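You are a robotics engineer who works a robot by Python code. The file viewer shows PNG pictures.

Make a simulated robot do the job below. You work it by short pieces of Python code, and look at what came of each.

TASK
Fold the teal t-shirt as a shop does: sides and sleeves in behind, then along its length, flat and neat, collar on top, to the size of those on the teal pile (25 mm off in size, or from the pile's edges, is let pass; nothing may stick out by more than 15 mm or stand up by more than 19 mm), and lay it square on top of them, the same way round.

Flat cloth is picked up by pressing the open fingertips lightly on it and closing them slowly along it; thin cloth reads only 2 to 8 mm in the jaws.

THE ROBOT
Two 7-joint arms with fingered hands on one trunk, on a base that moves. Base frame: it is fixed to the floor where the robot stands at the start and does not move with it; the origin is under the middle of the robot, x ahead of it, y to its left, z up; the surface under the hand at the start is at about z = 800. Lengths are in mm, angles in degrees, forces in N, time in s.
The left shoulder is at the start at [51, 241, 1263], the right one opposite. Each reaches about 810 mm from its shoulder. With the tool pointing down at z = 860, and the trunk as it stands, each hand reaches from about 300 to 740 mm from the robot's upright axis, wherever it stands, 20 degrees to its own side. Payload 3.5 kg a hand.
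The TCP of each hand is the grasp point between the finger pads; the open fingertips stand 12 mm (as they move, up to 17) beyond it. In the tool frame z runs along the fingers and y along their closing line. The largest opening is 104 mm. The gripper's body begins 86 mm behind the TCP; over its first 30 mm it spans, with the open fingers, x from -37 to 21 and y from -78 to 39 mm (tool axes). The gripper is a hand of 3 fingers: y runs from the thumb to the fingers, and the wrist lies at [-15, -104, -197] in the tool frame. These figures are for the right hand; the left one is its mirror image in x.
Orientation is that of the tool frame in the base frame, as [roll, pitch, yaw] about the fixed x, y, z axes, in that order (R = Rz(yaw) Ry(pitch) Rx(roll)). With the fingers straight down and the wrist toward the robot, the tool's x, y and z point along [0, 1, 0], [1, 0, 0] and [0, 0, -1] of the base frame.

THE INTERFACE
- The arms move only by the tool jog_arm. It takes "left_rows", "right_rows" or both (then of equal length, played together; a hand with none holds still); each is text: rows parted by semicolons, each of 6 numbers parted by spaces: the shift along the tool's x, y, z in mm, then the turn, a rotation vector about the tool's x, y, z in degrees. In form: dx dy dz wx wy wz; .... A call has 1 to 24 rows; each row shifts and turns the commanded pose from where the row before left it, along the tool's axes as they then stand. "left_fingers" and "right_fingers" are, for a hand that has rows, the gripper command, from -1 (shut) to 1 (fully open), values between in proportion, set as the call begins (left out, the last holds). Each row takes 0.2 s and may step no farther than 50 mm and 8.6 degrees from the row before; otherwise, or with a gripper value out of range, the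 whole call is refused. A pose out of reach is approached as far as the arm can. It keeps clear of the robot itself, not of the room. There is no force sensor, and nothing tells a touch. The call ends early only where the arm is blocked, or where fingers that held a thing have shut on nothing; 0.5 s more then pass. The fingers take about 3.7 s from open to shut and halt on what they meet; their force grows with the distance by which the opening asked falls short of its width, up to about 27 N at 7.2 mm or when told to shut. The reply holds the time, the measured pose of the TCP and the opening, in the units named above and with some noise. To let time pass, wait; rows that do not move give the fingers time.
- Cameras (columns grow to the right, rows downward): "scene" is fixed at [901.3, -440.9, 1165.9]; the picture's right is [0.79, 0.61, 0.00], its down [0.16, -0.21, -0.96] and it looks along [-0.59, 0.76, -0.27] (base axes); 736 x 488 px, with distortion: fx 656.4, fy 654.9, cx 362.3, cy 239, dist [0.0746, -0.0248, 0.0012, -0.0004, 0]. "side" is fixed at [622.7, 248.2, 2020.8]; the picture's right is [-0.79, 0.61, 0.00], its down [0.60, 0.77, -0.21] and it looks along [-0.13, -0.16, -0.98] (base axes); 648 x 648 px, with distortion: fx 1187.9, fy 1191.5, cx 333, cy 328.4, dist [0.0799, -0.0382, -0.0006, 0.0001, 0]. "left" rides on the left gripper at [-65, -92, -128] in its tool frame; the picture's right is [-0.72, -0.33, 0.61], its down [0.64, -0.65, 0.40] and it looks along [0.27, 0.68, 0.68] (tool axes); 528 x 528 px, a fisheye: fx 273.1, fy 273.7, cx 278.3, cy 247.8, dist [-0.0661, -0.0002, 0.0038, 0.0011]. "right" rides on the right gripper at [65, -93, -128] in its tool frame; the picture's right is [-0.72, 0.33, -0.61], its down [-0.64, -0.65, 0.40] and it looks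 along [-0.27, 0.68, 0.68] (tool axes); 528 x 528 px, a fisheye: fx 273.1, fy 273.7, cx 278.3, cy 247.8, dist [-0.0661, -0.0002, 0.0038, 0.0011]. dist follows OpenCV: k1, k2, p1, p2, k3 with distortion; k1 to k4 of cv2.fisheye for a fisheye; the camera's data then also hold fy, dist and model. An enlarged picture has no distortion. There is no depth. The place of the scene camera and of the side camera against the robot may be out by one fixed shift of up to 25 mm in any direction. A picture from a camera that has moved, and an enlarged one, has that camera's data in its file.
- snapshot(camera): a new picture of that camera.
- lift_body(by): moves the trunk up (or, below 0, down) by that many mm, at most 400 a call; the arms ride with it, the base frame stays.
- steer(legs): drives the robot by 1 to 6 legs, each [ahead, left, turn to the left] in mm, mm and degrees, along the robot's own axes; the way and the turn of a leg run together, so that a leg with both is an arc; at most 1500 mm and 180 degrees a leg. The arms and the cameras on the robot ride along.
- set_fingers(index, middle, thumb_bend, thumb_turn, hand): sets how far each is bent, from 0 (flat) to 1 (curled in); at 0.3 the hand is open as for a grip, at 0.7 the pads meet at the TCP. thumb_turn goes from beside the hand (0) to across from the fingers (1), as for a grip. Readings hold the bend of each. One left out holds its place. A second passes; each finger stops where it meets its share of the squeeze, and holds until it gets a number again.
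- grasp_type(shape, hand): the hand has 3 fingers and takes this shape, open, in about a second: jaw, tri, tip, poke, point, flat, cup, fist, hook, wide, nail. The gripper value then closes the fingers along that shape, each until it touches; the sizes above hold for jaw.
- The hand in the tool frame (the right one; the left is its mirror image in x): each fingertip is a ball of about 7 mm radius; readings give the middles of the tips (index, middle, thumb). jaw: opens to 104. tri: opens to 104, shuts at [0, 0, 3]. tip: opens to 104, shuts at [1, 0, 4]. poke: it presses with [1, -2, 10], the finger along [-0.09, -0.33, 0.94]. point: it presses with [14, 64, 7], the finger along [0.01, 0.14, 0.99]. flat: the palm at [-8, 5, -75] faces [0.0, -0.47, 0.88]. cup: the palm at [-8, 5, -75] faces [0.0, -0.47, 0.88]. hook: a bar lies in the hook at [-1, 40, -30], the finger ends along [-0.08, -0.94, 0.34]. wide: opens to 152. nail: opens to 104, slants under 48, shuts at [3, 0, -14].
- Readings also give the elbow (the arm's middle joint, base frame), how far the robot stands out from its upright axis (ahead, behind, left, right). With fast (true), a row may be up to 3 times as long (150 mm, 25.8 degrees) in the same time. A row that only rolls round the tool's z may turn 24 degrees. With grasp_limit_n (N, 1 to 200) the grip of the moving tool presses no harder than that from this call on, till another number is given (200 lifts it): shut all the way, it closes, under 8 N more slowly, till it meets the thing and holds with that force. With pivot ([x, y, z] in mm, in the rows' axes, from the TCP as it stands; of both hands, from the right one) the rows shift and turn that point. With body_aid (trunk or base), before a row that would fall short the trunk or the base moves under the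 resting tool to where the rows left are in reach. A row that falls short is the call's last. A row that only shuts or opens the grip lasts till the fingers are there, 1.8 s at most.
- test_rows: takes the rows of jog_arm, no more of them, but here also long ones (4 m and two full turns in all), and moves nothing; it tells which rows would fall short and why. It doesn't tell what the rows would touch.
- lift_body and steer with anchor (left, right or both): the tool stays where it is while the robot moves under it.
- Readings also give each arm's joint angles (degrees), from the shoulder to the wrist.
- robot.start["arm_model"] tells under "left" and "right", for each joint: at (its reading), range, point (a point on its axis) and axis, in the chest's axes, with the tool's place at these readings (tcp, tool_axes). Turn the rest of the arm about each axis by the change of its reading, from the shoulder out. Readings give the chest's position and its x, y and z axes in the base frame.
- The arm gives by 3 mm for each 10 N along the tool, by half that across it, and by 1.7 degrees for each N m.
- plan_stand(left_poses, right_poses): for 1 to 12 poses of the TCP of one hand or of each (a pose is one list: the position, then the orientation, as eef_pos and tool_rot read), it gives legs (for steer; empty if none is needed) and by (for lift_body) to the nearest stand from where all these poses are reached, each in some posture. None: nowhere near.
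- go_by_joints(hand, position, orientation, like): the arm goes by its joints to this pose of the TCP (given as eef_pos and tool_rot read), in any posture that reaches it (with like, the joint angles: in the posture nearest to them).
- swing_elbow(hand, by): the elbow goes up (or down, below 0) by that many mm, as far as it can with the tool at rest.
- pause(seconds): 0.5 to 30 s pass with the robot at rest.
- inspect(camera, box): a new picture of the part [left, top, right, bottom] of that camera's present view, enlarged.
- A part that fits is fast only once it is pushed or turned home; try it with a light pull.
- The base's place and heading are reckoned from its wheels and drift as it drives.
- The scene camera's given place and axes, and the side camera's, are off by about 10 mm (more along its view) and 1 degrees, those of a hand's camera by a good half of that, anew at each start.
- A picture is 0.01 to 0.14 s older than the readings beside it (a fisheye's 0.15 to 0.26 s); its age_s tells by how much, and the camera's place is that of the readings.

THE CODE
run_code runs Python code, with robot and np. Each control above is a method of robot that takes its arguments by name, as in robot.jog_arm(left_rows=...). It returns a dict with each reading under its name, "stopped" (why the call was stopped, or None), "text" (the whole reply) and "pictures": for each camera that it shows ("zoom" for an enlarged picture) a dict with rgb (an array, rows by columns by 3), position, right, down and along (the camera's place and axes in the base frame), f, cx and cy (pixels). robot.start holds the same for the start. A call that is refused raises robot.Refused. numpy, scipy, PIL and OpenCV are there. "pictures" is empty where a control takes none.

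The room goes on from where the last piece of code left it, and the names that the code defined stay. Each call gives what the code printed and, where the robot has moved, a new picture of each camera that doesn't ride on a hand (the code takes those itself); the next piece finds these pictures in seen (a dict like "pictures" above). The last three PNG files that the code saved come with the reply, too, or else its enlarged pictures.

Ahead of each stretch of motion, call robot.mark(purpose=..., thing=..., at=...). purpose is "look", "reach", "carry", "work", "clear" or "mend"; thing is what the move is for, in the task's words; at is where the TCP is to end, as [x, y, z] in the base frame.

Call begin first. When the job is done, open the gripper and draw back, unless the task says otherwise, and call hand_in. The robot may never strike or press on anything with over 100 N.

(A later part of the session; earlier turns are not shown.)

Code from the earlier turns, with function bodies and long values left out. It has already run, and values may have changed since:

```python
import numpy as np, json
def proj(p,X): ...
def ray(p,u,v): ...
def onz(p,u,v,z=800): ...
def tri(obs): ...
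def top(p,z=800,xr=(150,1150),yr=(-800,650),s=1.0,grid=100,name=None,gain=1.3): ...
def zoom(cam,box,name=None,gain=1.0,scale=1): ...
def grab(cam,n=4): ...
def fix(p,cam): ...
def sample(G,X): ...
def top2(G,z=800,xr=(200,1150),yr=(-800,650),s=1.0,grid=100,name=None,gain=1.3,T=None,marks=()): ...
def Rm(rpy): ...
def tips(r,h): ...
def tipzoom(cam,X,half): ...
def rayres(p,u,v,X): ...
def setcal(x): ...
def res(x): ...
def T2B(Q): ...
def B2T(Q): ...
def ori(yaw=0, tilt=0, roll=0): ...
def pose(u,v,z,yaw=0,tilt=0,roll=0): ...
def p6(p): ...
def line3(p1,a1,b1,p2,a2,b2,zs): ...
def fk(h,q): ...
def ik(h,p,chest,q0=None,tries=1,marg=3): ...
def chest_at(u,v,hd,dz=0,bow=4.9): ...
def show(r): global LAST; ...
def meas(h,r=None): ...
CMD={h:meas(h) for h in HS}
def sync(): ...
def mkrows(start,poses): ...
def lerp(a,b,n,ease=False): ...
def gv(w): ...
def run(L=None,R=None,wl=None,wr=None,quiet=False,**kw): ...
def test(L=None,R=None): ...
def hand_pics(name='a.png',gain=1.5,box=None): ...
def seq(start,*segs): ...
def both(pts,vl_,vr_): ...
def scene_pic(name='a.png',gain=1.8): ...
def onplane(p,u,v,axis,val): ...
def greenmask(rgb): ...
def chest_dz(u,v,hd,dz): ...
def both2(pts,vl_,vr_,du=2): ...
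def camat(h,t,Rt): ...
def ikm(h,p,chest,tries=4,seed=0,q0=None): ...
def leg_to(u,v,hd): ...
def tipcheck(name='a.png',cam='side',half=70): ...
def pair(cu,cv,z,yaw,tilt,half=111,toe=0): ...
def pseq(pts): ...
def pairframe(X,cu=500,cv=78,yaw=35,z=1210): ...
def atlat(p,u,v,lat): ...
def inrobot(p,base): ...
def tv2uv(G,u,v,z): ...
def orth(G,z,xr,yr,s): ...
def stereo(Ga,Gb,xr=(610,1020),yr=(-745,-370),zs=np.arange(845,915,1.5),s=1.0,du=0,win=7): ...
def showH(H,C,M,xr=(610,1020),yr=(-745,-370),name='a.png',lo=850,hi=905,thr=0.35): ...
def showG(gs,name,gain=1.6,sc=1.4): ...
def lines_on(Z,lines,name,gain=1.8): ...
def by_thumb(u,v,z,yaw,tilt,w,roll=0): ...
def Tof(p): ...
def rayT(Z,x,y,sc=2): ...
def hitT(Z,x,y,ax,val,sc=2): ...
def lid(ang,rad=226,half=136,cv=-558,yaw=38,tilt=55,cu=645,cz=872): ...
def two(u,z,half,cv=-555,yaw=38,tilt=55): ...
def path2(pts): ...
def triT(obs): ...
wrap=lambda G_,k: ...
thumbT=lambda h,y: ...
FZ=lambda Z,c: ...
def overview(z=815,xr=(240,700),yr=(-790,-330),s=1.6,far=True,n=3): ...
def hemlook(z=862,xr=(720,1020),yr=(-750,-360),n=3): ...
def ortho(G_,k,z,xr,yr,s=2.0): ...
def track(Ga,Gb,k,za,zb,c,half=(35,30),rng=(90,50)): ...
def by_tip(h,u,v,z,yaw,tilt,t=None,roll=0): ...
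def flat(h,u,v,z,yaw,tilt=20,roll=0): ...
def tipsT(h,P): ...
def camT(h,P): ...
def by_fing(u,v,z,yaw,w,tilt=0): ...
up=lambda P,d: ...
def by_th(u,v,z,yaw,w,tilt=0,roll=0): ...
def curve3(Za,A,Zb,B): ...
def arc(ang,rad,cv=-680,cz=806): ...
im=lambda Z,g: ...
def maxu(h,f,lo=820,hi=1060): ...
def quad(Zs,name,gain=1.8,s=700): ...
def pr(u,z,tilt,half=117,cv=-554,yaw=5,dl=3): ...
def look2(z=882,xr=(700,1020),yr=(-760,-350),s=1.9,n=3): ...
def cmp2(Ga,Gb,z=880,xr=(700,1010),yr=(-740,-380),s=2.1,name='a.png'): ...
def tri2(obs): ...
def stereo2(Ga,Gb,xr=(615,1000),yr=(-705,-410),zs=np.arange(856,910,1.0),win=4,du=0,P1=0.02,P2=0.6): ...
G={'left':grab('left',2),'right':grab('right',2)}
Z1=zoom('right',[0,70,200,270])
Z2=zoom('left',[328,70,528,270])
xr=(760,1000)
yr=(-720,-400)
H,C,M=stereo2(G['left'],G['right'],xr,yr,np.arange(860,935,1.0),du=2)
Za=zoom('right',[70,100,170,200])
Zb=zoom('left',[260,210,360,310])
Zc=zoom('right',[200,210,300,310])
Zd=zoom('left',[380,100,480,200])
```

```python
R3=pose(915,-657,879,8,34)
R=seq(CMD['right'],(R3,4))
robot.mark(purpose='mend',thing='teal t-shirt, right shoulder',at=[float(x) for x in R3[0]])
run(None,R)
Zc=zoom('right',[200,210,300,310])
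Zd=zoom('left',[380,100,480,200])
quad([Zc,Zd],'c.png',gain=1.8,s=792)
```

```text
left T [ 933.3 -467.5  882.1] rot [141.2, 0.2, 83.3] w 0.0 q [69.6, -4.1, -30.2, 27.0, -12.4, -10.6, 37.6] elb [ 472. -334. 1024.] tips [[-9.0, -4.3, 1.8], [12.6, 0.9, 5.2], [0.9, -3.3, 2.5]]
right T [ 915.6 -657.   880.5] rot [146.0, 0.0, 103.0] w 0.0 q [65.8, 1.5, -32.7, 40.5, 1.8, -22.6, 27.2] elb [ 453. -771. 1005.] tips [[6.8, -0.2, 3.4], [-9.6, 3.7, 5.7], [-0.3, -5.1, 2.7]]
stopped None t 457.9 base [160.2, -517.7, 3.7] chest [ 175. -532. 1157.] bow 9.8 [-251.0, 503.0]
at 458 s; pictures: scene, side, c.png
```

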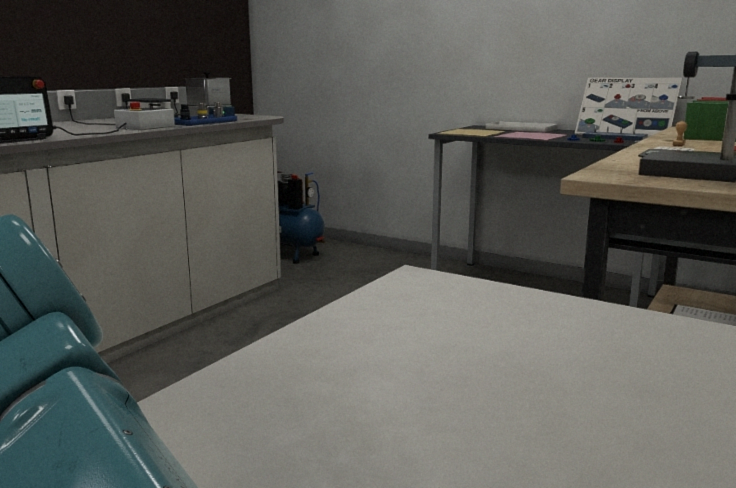

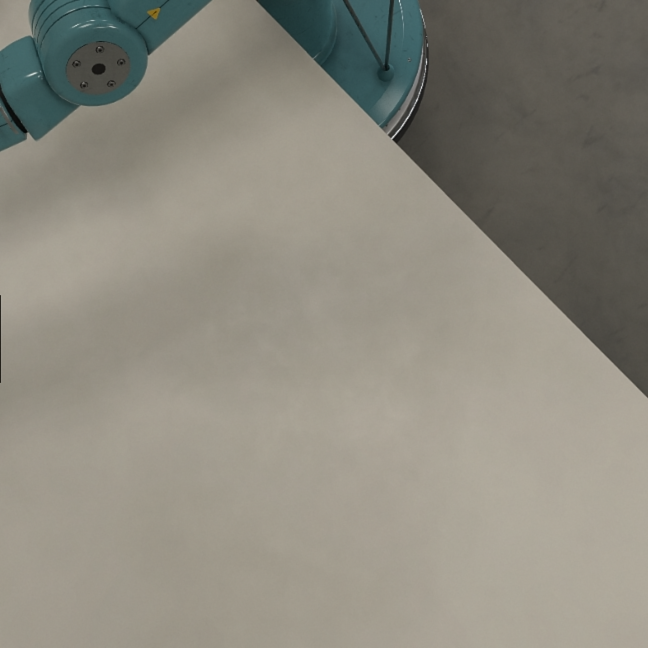

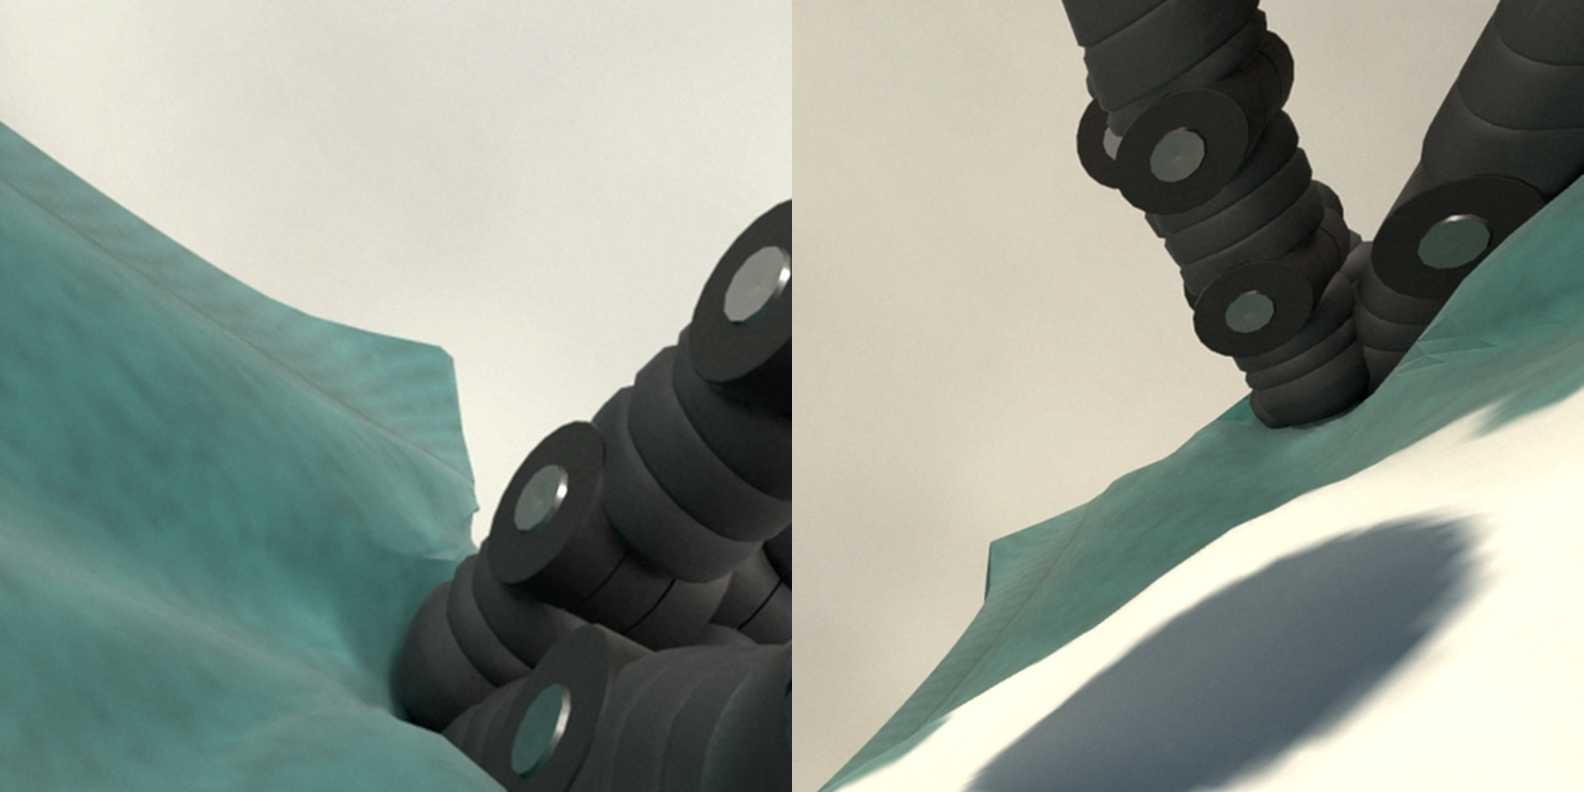

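```python
print('right tip',triT([(Zc,447,350,1.5),(Zd,990-792,542,1.5)]))
print('right seam',triT([(Zc,473,484,1.5),(Zd,1088-792,503,1.5)]))
G={'left':grab('left',2),'right':grab('right',2)}
showG([G],'b.png',gain=1.6,sc=1.5)
cmp2(G['left'],G['right'],882,(740,1020),(-740,-380),2.2)
```

```text
right tip (array([ 991., -635.,  874.]), [0.4, 0.4])
right seam (array([ 977., -646.,  869.]), [1.0, 1.0])
Traceback (most recent call last):
  File "code287", line 5, in <module>
    cmp2(G['left'],G['right'],882,(740,1020),(-740,-380),2.2)
    ~~~~^^^^^^^^^^^^^^^^^^^^^^^^^^^^^^^^^^^^^^^^^^^^^^^^^^^^^
  File "code237", line 17, in cmp2
    Image.fromarray(np.vstack([np.hstack([np.array(top2(G_[k],z=z,xr=xr,yr=yr,s=s,grid=25,T=T2B,name=None,gain=1.8)) for k in HS]) for G_ in (Ga,Gb)])).save(name)
                                                        ~~^^^
KeyError: 'left'
at 459 s; pictures: b.png
```

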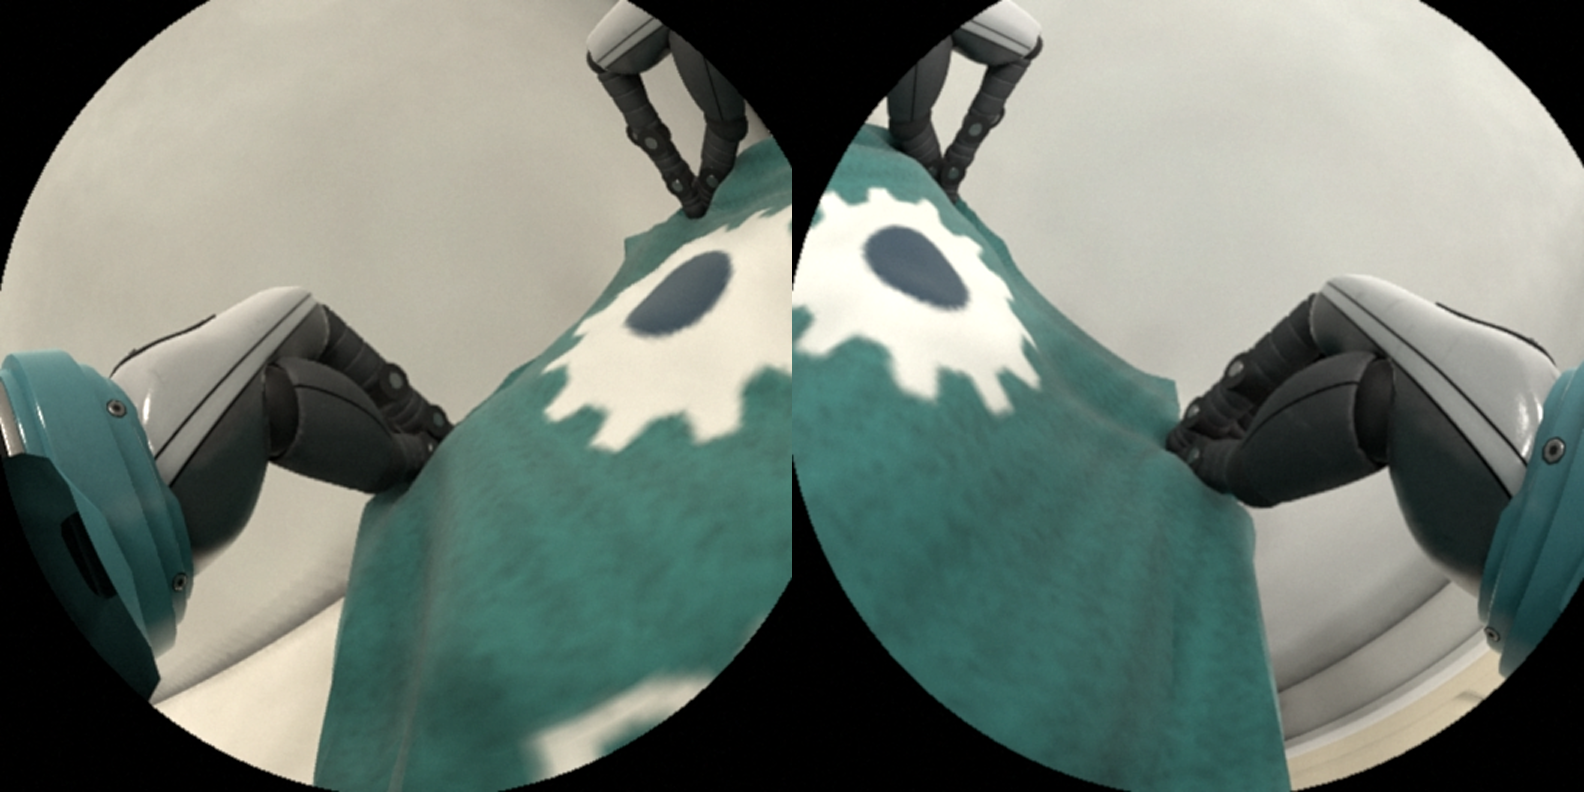

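```python
R3=pose(908,-655,880,8,34)
run(None,seq(CMD['right'],(R3,2)),quiet=True)
robot.mark(purpose='clear',thing='teal t-shirt, right shoulder',at=[float(x) for x in pose(905,-655,905,8,30)[0]])
R=seq(CMD['right'],(pose(908,-655,882,8,34),2),(pose(908,-655,887,8,34),3),(pose(905,-655,908,8,30),3))
run(None,R,wr=24)
G={'left':grab('left',2),'right':grab('right',2)}
showG([G],'b.png',gain=1.6,sc=1.5)
```

```text
left T [ 933.4 -467.3  882. ] rot [141.2, 0.2, 83.3] w 0.0 q [69.6, -4.0, -30.3, 27.2, -12.3, -10.8, 37.6] elb [ 472. -334. 1023.] tips [[-9.0, -4.3, 1.8], [12.6, 0.9, 5.2], [0.9, -3.3, 2.5]]
right T [ 904.5 -654.9  908.5] rot [149.9, -0.2, 102.9] w 24.0 q [67.0, 4.8, -36.5, 50.0, 8.7, -34.6, 26.1] elb [ 456. -787. 1009.] tips [[6.5, 18.6, 3.4], [-10.9, 19.1, 5.3], [-0.1, -22.2, 4.2]]
stopped None t 462.0 base [160.1, -517.7, 3.7] chest [ 176. -532. 1156.] bow 9.8 [-251.0, 503.0]
at 462 s; pictures: scene, side, b.png
```

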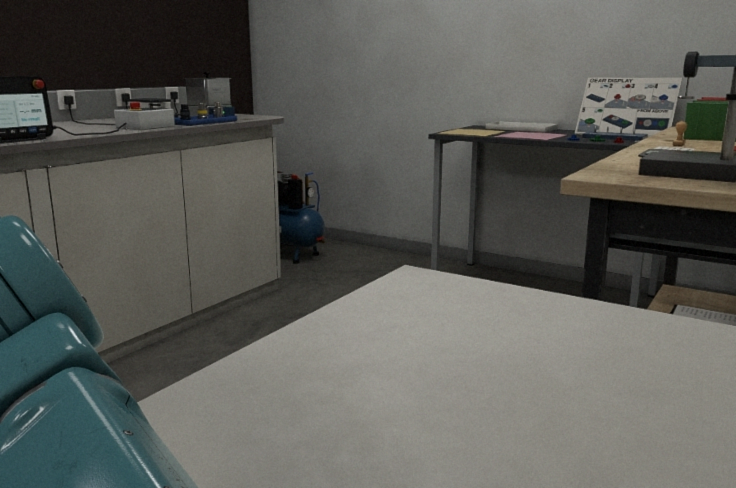

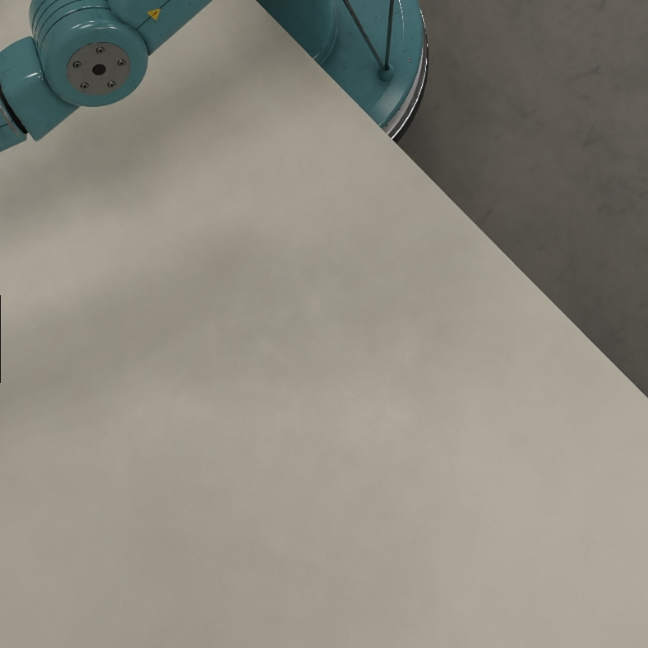

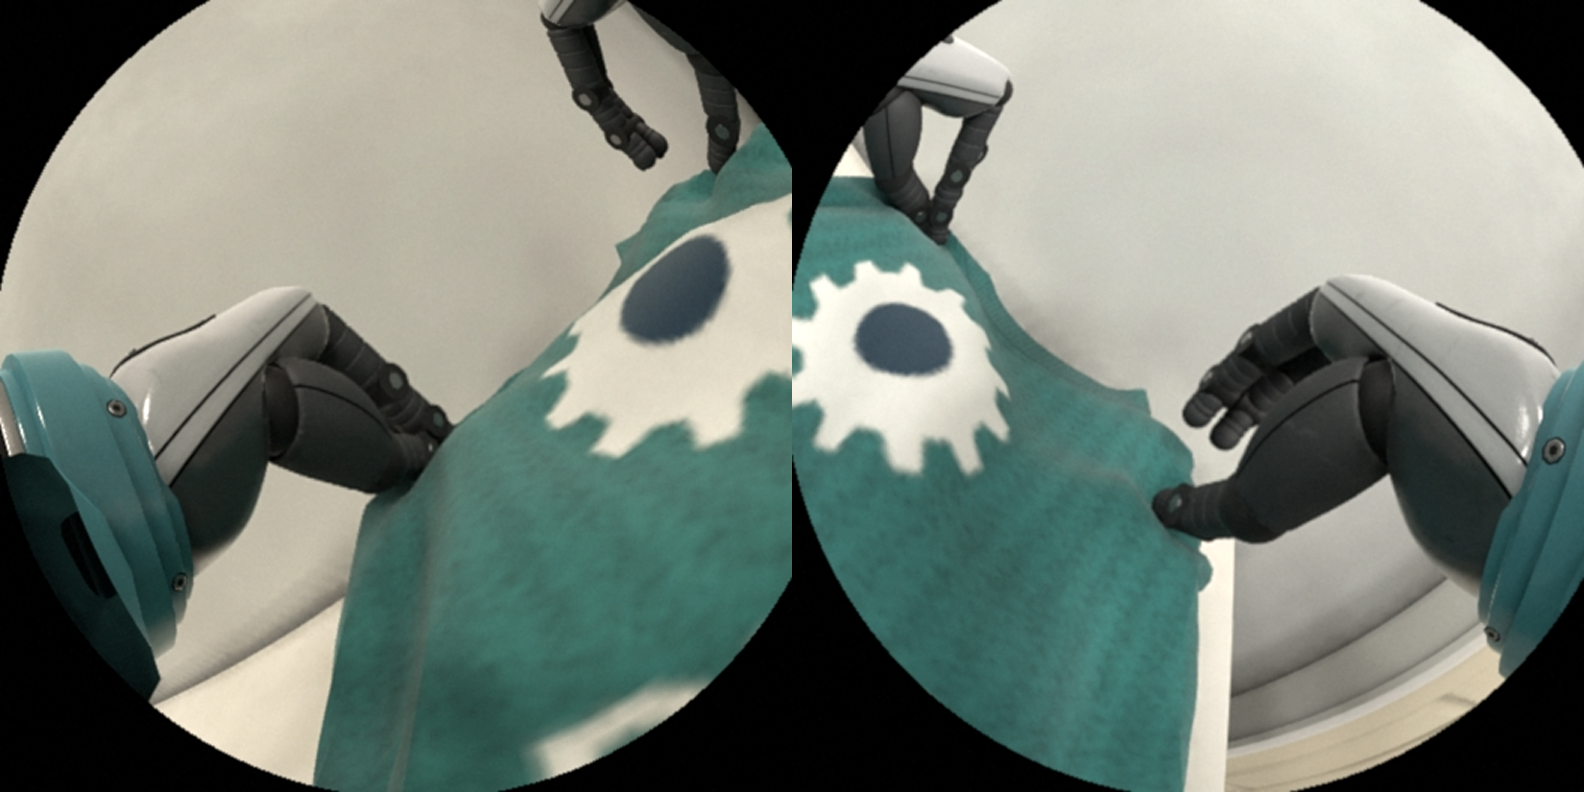

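```python
c=chest_dz(115,-530,-1,-108)
for u in [820,850,880]:
  for z in [950,990]:
    for t in [0,10,20]:
        P=pose(u,-660,z,15,t)
        e,q,el=ikm('right',P,c)
        print(u,z,t,round(float(e),1),q,camT('right',P))
```

```text
820 950 0 0.0 [ 91  17 -73  56  62 -63  23] [ 714. -621. 1078.]
820 950 10 0.0 [ 78  21 -57  71  42 -63  26] [ 694. -626. 1060.]
820 950 20 0.0 [ 72  25 -55  80  33 -55  32] [ 677. -631. 1039.]
820 990 0 0.0 [ 97  18 -76  56  66 -65  23] [ 714. -621. 1118.]
820 990 10 0.0 [ 85  22 -60  71  47 -65  27] [ 694. -626. 1100.]
820 990 20 0.0 [ 76  25 -54  81  36 -60  32] [ 677. -631. 1079.]
850 950 0 0.0 [ 94   9 -73  37  66 -59  12] [ 744. -621. 1078.]
850 950 10 0.0 [ 84  17 -62  57  48 -56  22] [ 724. -626. 1060.]
850 950 20 0.0 [ 75  21 -55  69  35 -51  27] [ 707. -631. 1039.]
850 990 0 0.0 [ 98   9 -74  36  69 -62  12] [ 744. -621. 1118.]
850 990 10 0.0 [ 89  17 -64  58  53 -59  22] [ 724. -626. 1100.]
850 990 20 0.0 [ 80  21 -56  70  39 -55  28] [ 707. -631. 1079.]
880 950 0 12.7 [ 96  -3 -60  11  62 -54  -4] [ 774. -621. 1078.]
880 950 10 0.0 [ 90  10 -69  39  59 -49  13] [ 754. -626. 1060.]
880 950 20 0.0 [ 78  15 -54  55  39 -46  20] [ 737. -631. 1039.]
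880 990 0 13.3 [100  -3 -61  11  64 -58  -3] [ 774. -621. 1118.]
880 990 10 0.0 [ 94  10 -70  39  62 -52  13] [ 754. -626. 1100.]
880 990 20 0.0 [ 83  16 -56  57  42 -50  21] [ 737. -631. 1079.]
at 462 s; pictures: none, as the robot has not moved
```

```python
P=pose(862,-690,985,12,6)
R=seq(CMD['right'],(pose(898,-660,935,9,24),2),(P,5))
test(None,R)
robot.mark(purpose='look',thing='teal t-shirt',at=[float(x) for x in P[0]])
run(None,R)
G={'left':grab('left',2),'right':grab('right',3)}
showG([G],'b.png',gain=1.6,sc=1.5)
top2(G['right'],z=880,xr=(640,1020),yr=(-740,-380),s=2.5,grid=25,name='c.png',gain=1.8,T=T2B)
```

```text
every row is in reach
right fingertips at the last pose, as now bent (base frame): [[938.0, -599.0, 983.0], [943.0, -615.0, 983.0], [900.0, -616.0, 979.0]]
left T [ 933.3 -467.4  881.8] rot [141.2, 0.2, 83.3] w 0.0 q [69.6, -4.0, -30.2, 27.2, -12.3, -10.7, 37.6] elb [ 472. -334. 1023.] tips [[-9.0, -4.3, 1.8], [12.6, 0.9, 5.2], [0.9, -3.3, 2.5]]
right T [ 861.  -690.2  985.3] rot [173.9, -0.1, 107.1] w 23.5 q [83.2, 7.3, -34.8, 47.1, 33.1, -68.7, 7.3] elb [ 484. -802. 1089.] tips [[6.5, 18.6, 3.4], [-10.9, 19.1, 5.3], [0.1, -19.9, 3.0]]
stopped None t 463.9 base [160.2, -517.7, 3.7] chest [ 176. -532. 1156.] bow 9.8 [-251.0, 503.0]
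at 464 s; pictures: scene, side, b.png, c.png
```

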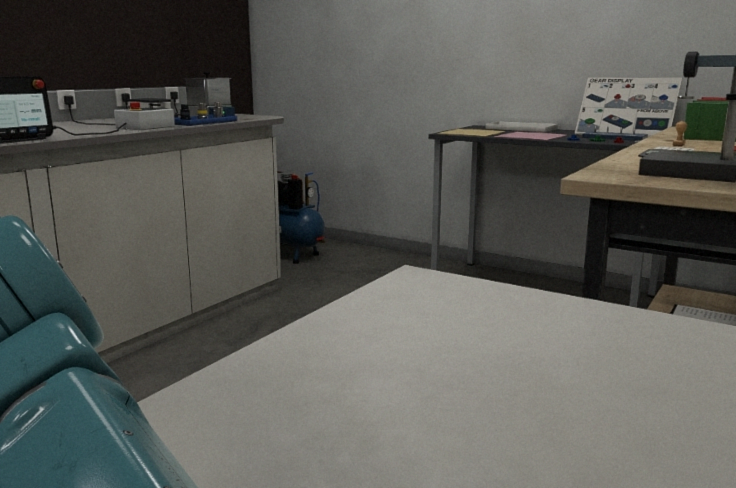

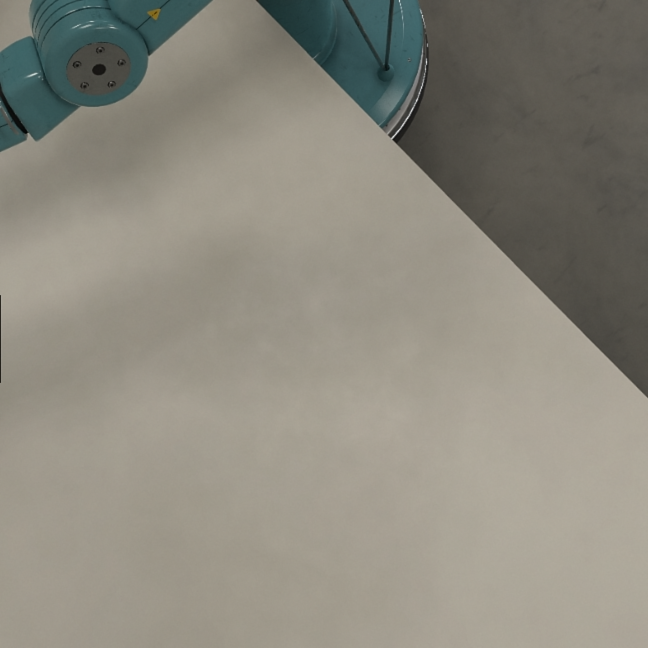

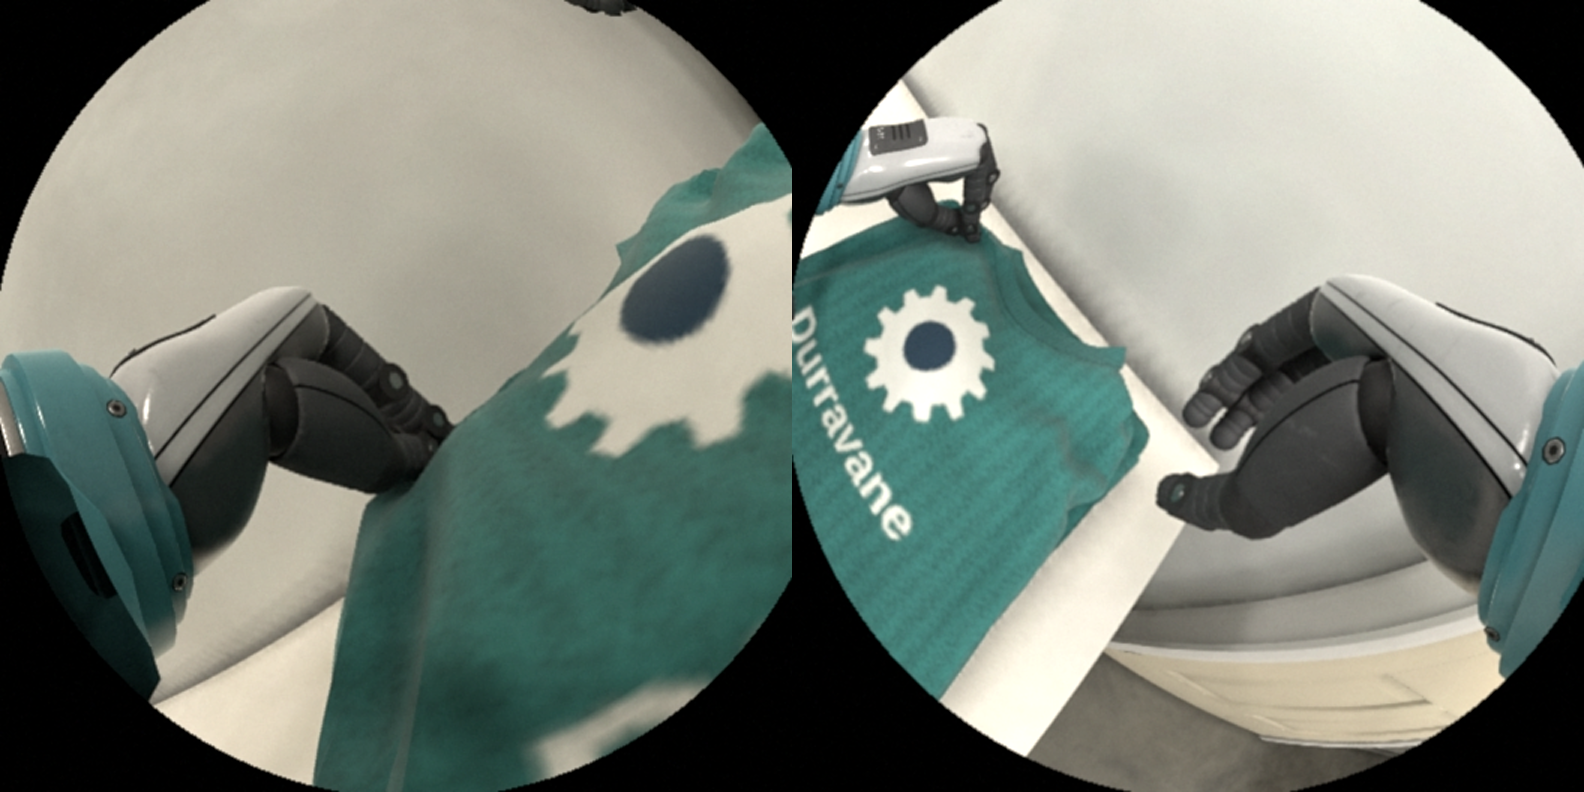

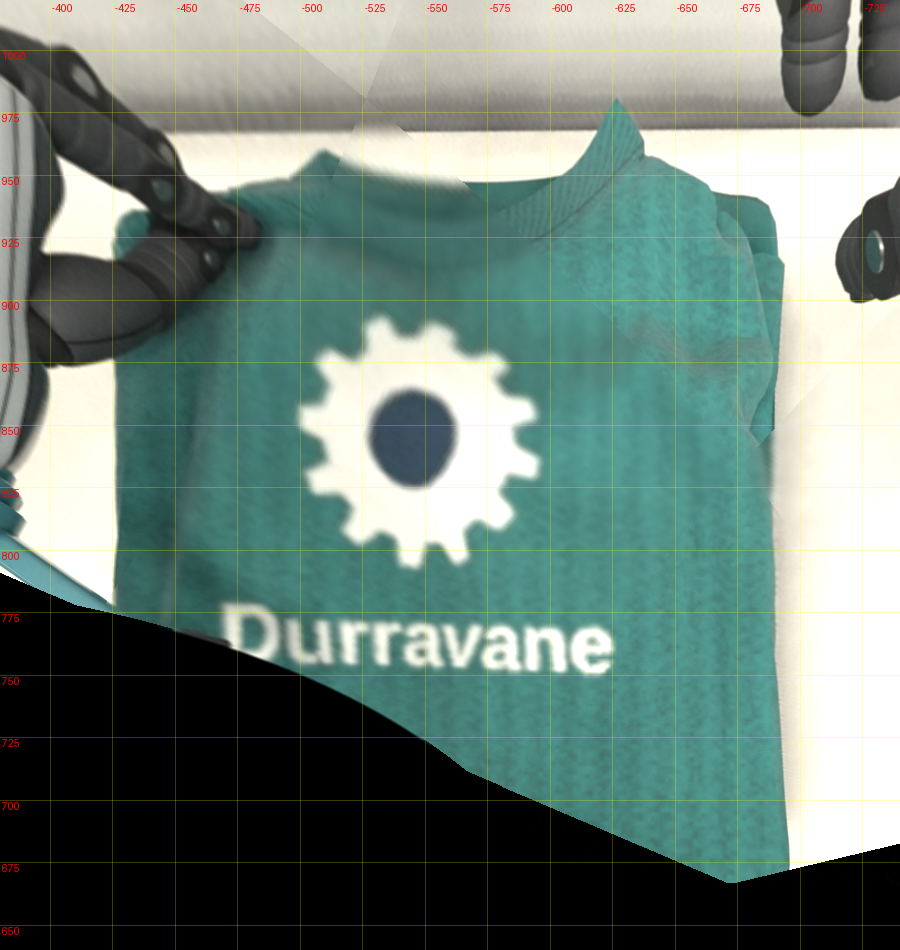

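```python
Za=zoom('right',[70,100,190,220])
Zb=zoom('right',[150,210,290,380])
quad([Za,Zb],'b.png',gain=1.8,s=792)
```

```text
at 464 s; pictures: b.png
```

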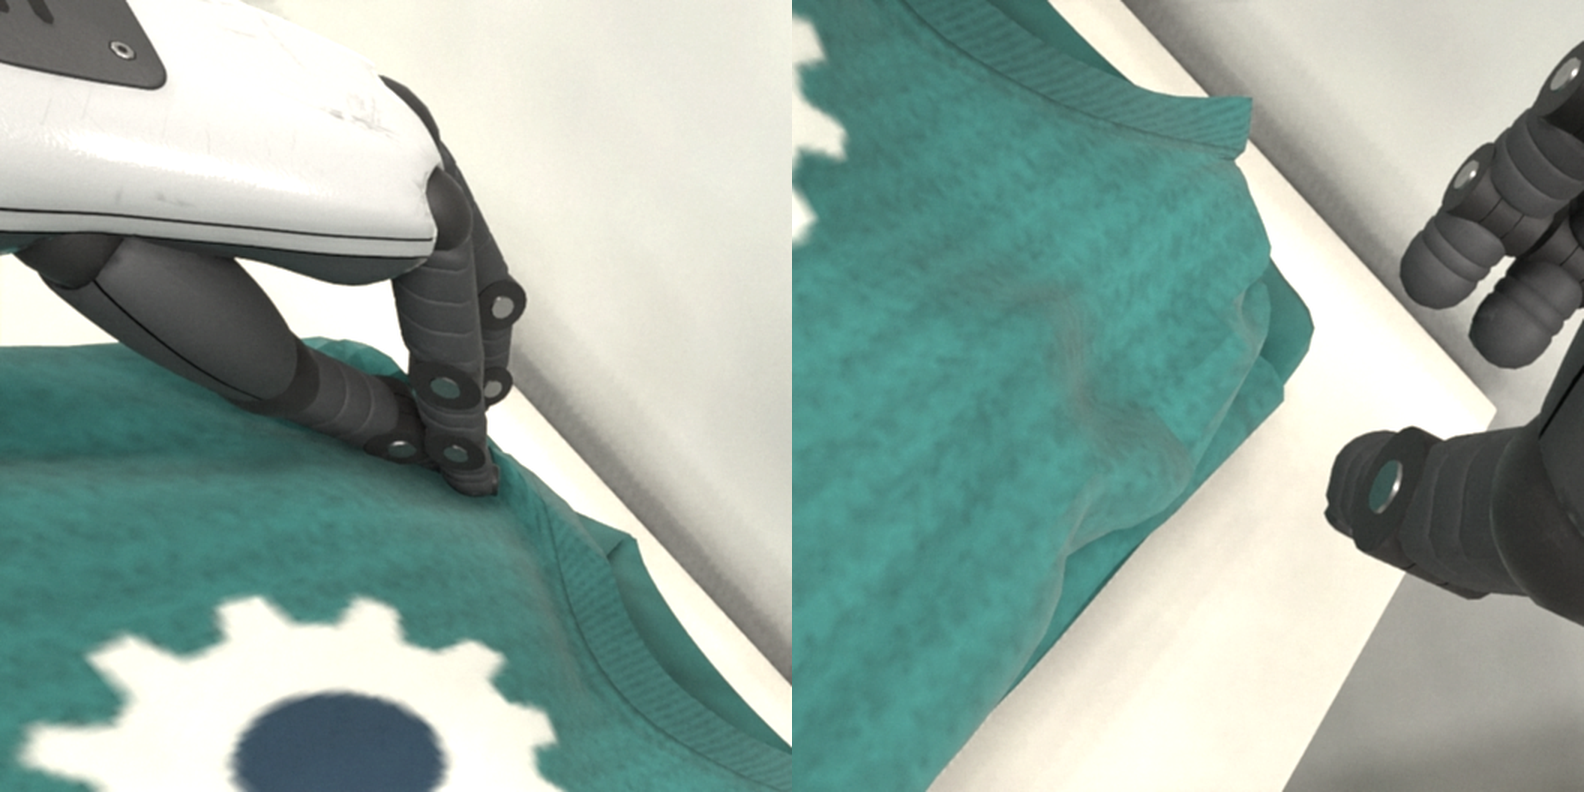

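```python
L3=pose(885,-467,888,-12,34)
L=seq(CMD['left'],(pose(928,-467,888,-12,39),2),(L3,6))
test(L,None)
robot.mark(purpose='mend',thing='teal t-shirt, left shoulder',at=[float(x) for x in L3[0]])
run(L,None)
G={'left':grab('left',2),'right':grab('right',3)}
Za=zoom('right',[50,100,170,220])
Zb=zoom('left',[230,200,400,370])
quad([Za,Zb],'b.png',gain=1.8,s=792)
top2(G['right'],z=880,xr=(740,1020),yr=(-740,-380),s=2.5,grid=25,name='c.png',gain=1.8,T=T2B)
```

```text
every row is in reach
left fingertips at the last pose, as now bent (base frame): [[920.0, -394.0, 884.0], [928.0, -373.0, 884.0], [922.0, -384.0, 883.0]]
left T [ 884.9 -467.   887.5] rot [145.9, -0.2, 83.1] w 0.0 q [61.6, 8.3, -44.4, 59.2, -0.6, -32.8, 41.0] elb [ 451. -274.  983.] tips [[-9.0, -4.3, 1.8], [12.6, 0.9, 5.2], [0.9, -3.3, 2.5]]
right T [ 861.5 -690.2  985. ] rot [173.9, -0.1, 107.0] w 23.5 q [83.1, 7.3, -34.9, 47.0, 33.0, -68.6, 7.4] elb [ 484. -802. 1089.] tips [[6.5, 18.6, 3.4], [-10.9, 19.1, 5.3], [0.1, -19.9, 3.0]]
stopped None t 466.0 base [160.2, -517.7, 3.7] chest [ 176. -532. 1157.] bow 9.8 [-251.0, 503.0]
at 466 s; pictures: scene, side, b.png, c.png
```

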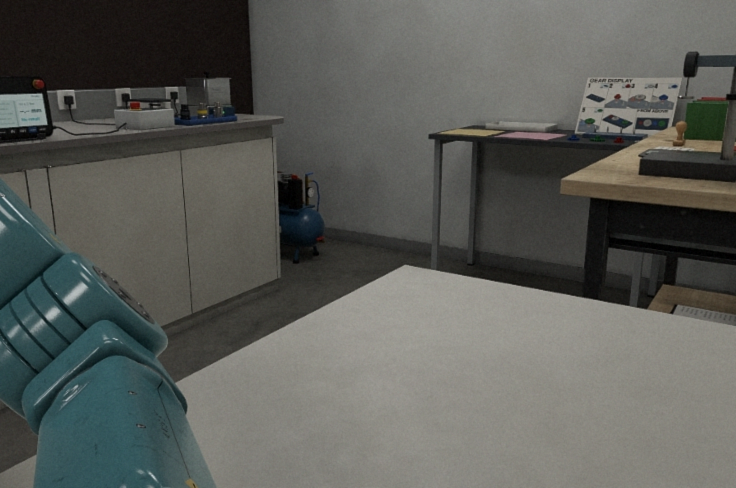

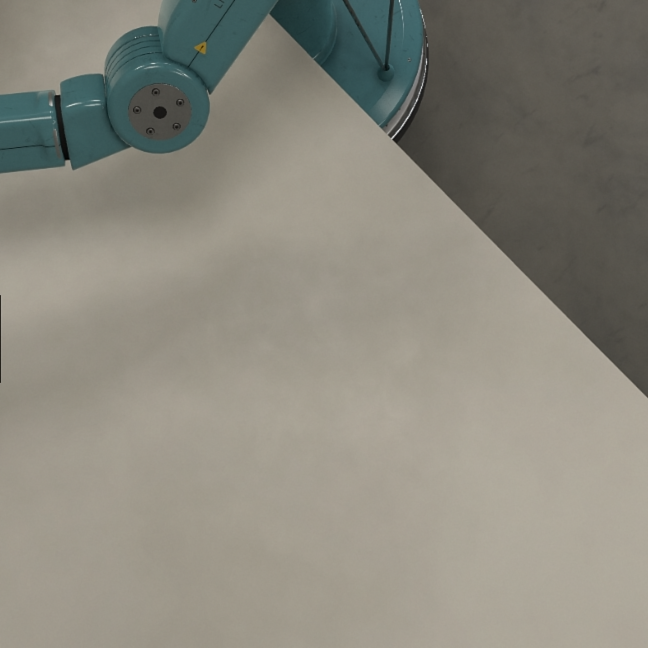

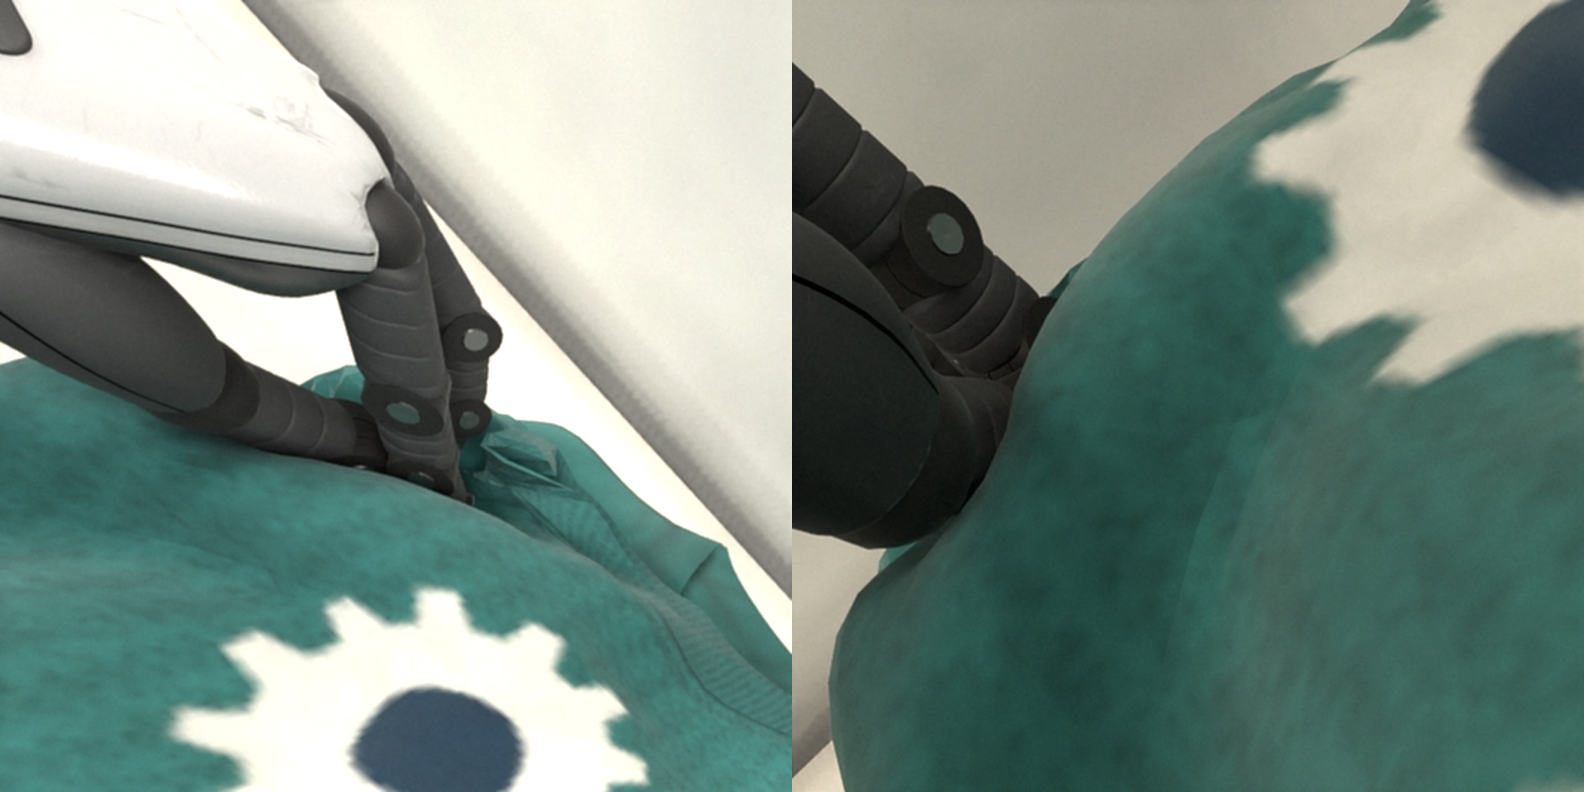

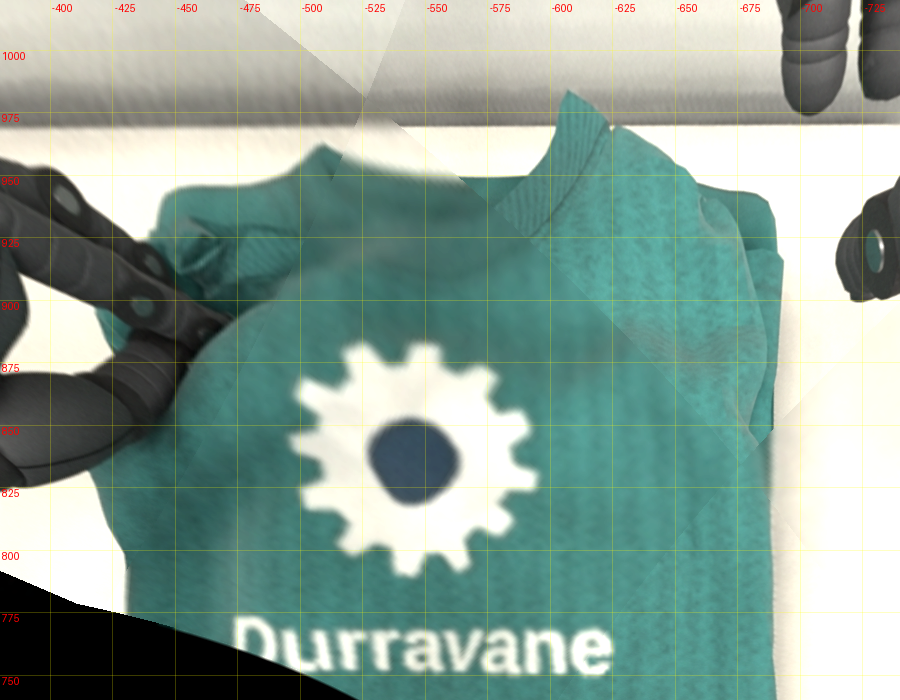

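```python
Za=zoom('right',[112,145,162,195])
Zb=zoom('right',[170,200,250,280])
quad([Za,Zb],'b.png',gain=2.2,s=792)
```

```text
at 466 s; pictures: b.png
```

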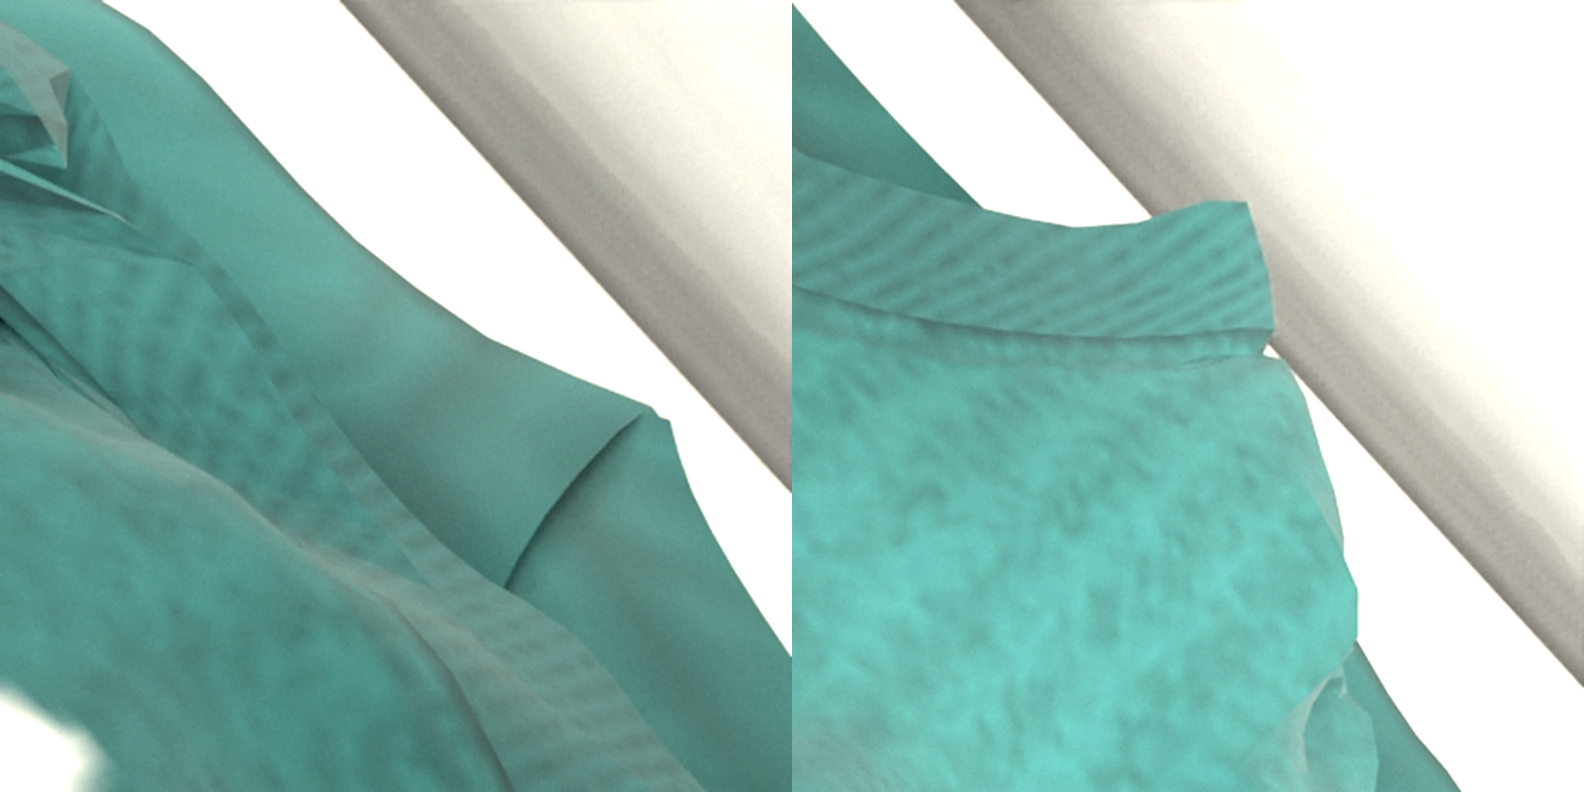

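```python
Za=zoom('right',[90,130,134,174])
Zb=zoom('right',[60,115,140,195])
quad([Za,Zb],'b.png',gain=2.2,s=792)
```

```text
at 466 s; pictures: b.png
```

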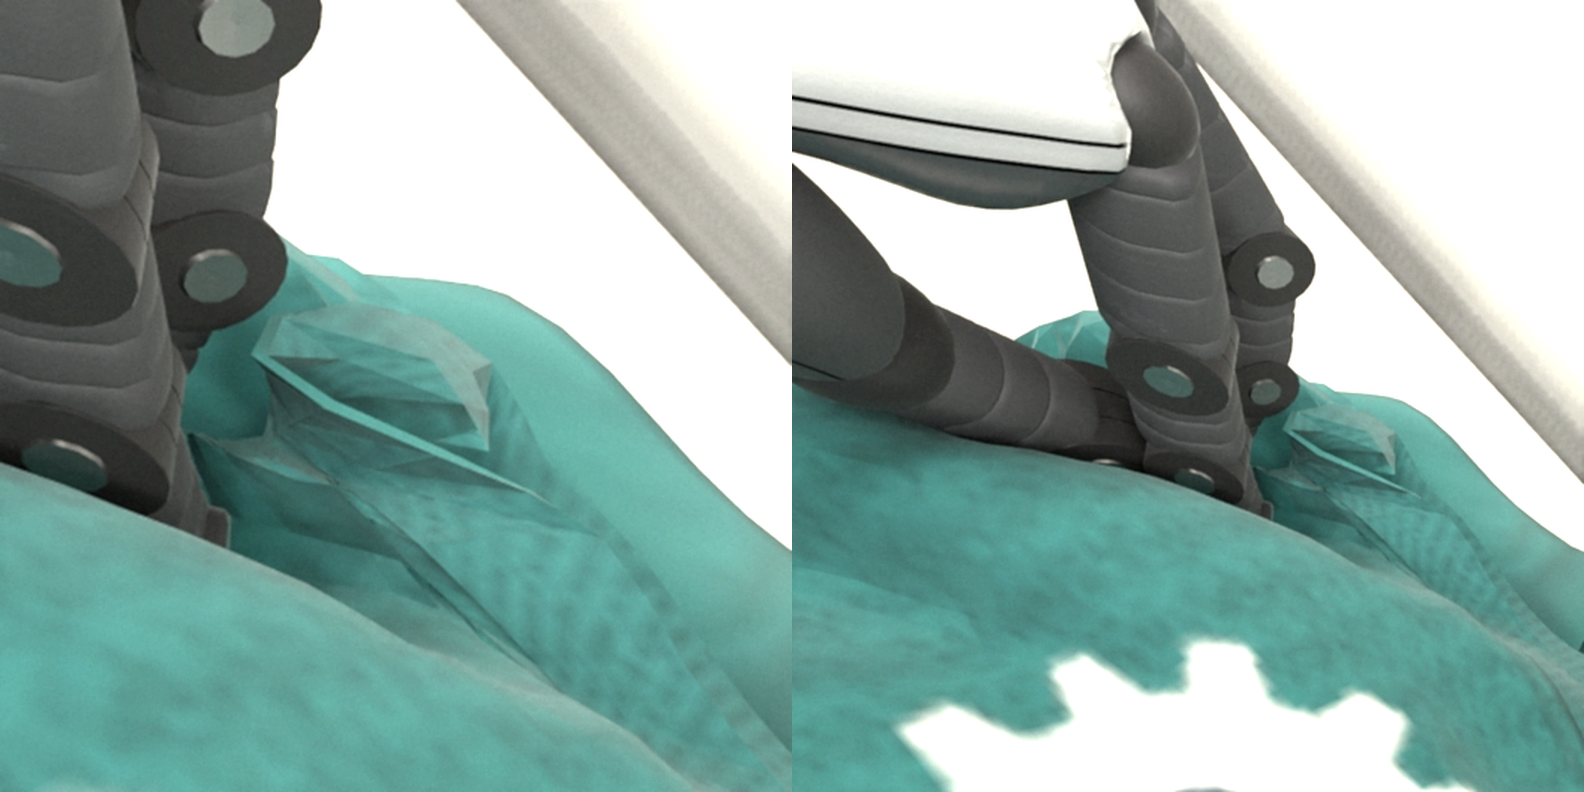

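```python
L4=pose(910,-473,879,-12,37)
L=seq(CMD['left'],(pose(886,-468,879,-12,34),2),(L4,5))
test(L,None)
robot.mark(purpose='mend',thing='teal t-shirt, left shoulder',at=[float(x) for x in L4[0]])
run(L,None)
G={'left':grab('left',2),'right':grab('right',3)}
Za=zoom('right',[60,100,180,220])
Zb=zoom('left',[230,200,400,370])
quad([Za,Zb],'b.png',gain=1.8,s=792)
top2(G['right'],z=880,xr=(740,1020),yr=(-740,-380),s=2.5,grid=25,name='c.png',gain=1.8,T=T2B)
```

```text
every row is in reach
left fingertips at the last pose, as now bent (base frame): [[946.0, -398.0, 875.0], [953.0, -377.0, 875.0], [947.0, -388.0, 874.0]]
left T [ 909.8 -473.5  879.7] rot [143.0, 0.1, 83.0] w 0.0 q [64.6, 2.7, -41.8, 44.6, -7.3, -22.1, 43.9] elb [ 461. -303.  996.] tips [[-9.0, -4.3, 1.8], [12.6, 0.9, 5.2], [0.9, -3.3, 2.5]]
right T [ 861.2 -690.1  985.1] rot [173.9, -0.1, 107.0] w 23.5 q [83.1, 7.3, -34.9, 47.0, 33.0, -68.6, 7.4] elb [ 484. -802. 1089.] tips [[6.5, 18.6, 3.4], [-10.9, 19.1, 5.3], [0.1, -19.9, 3.0]]
stopped None t 467.8 base [160.2, -517.7, 3.7] chest [ 176. -532. 1157.] bow 9.8 [-251.0, 503.0]
at 468 s; pictures: scene, side, b.png, c.png
```

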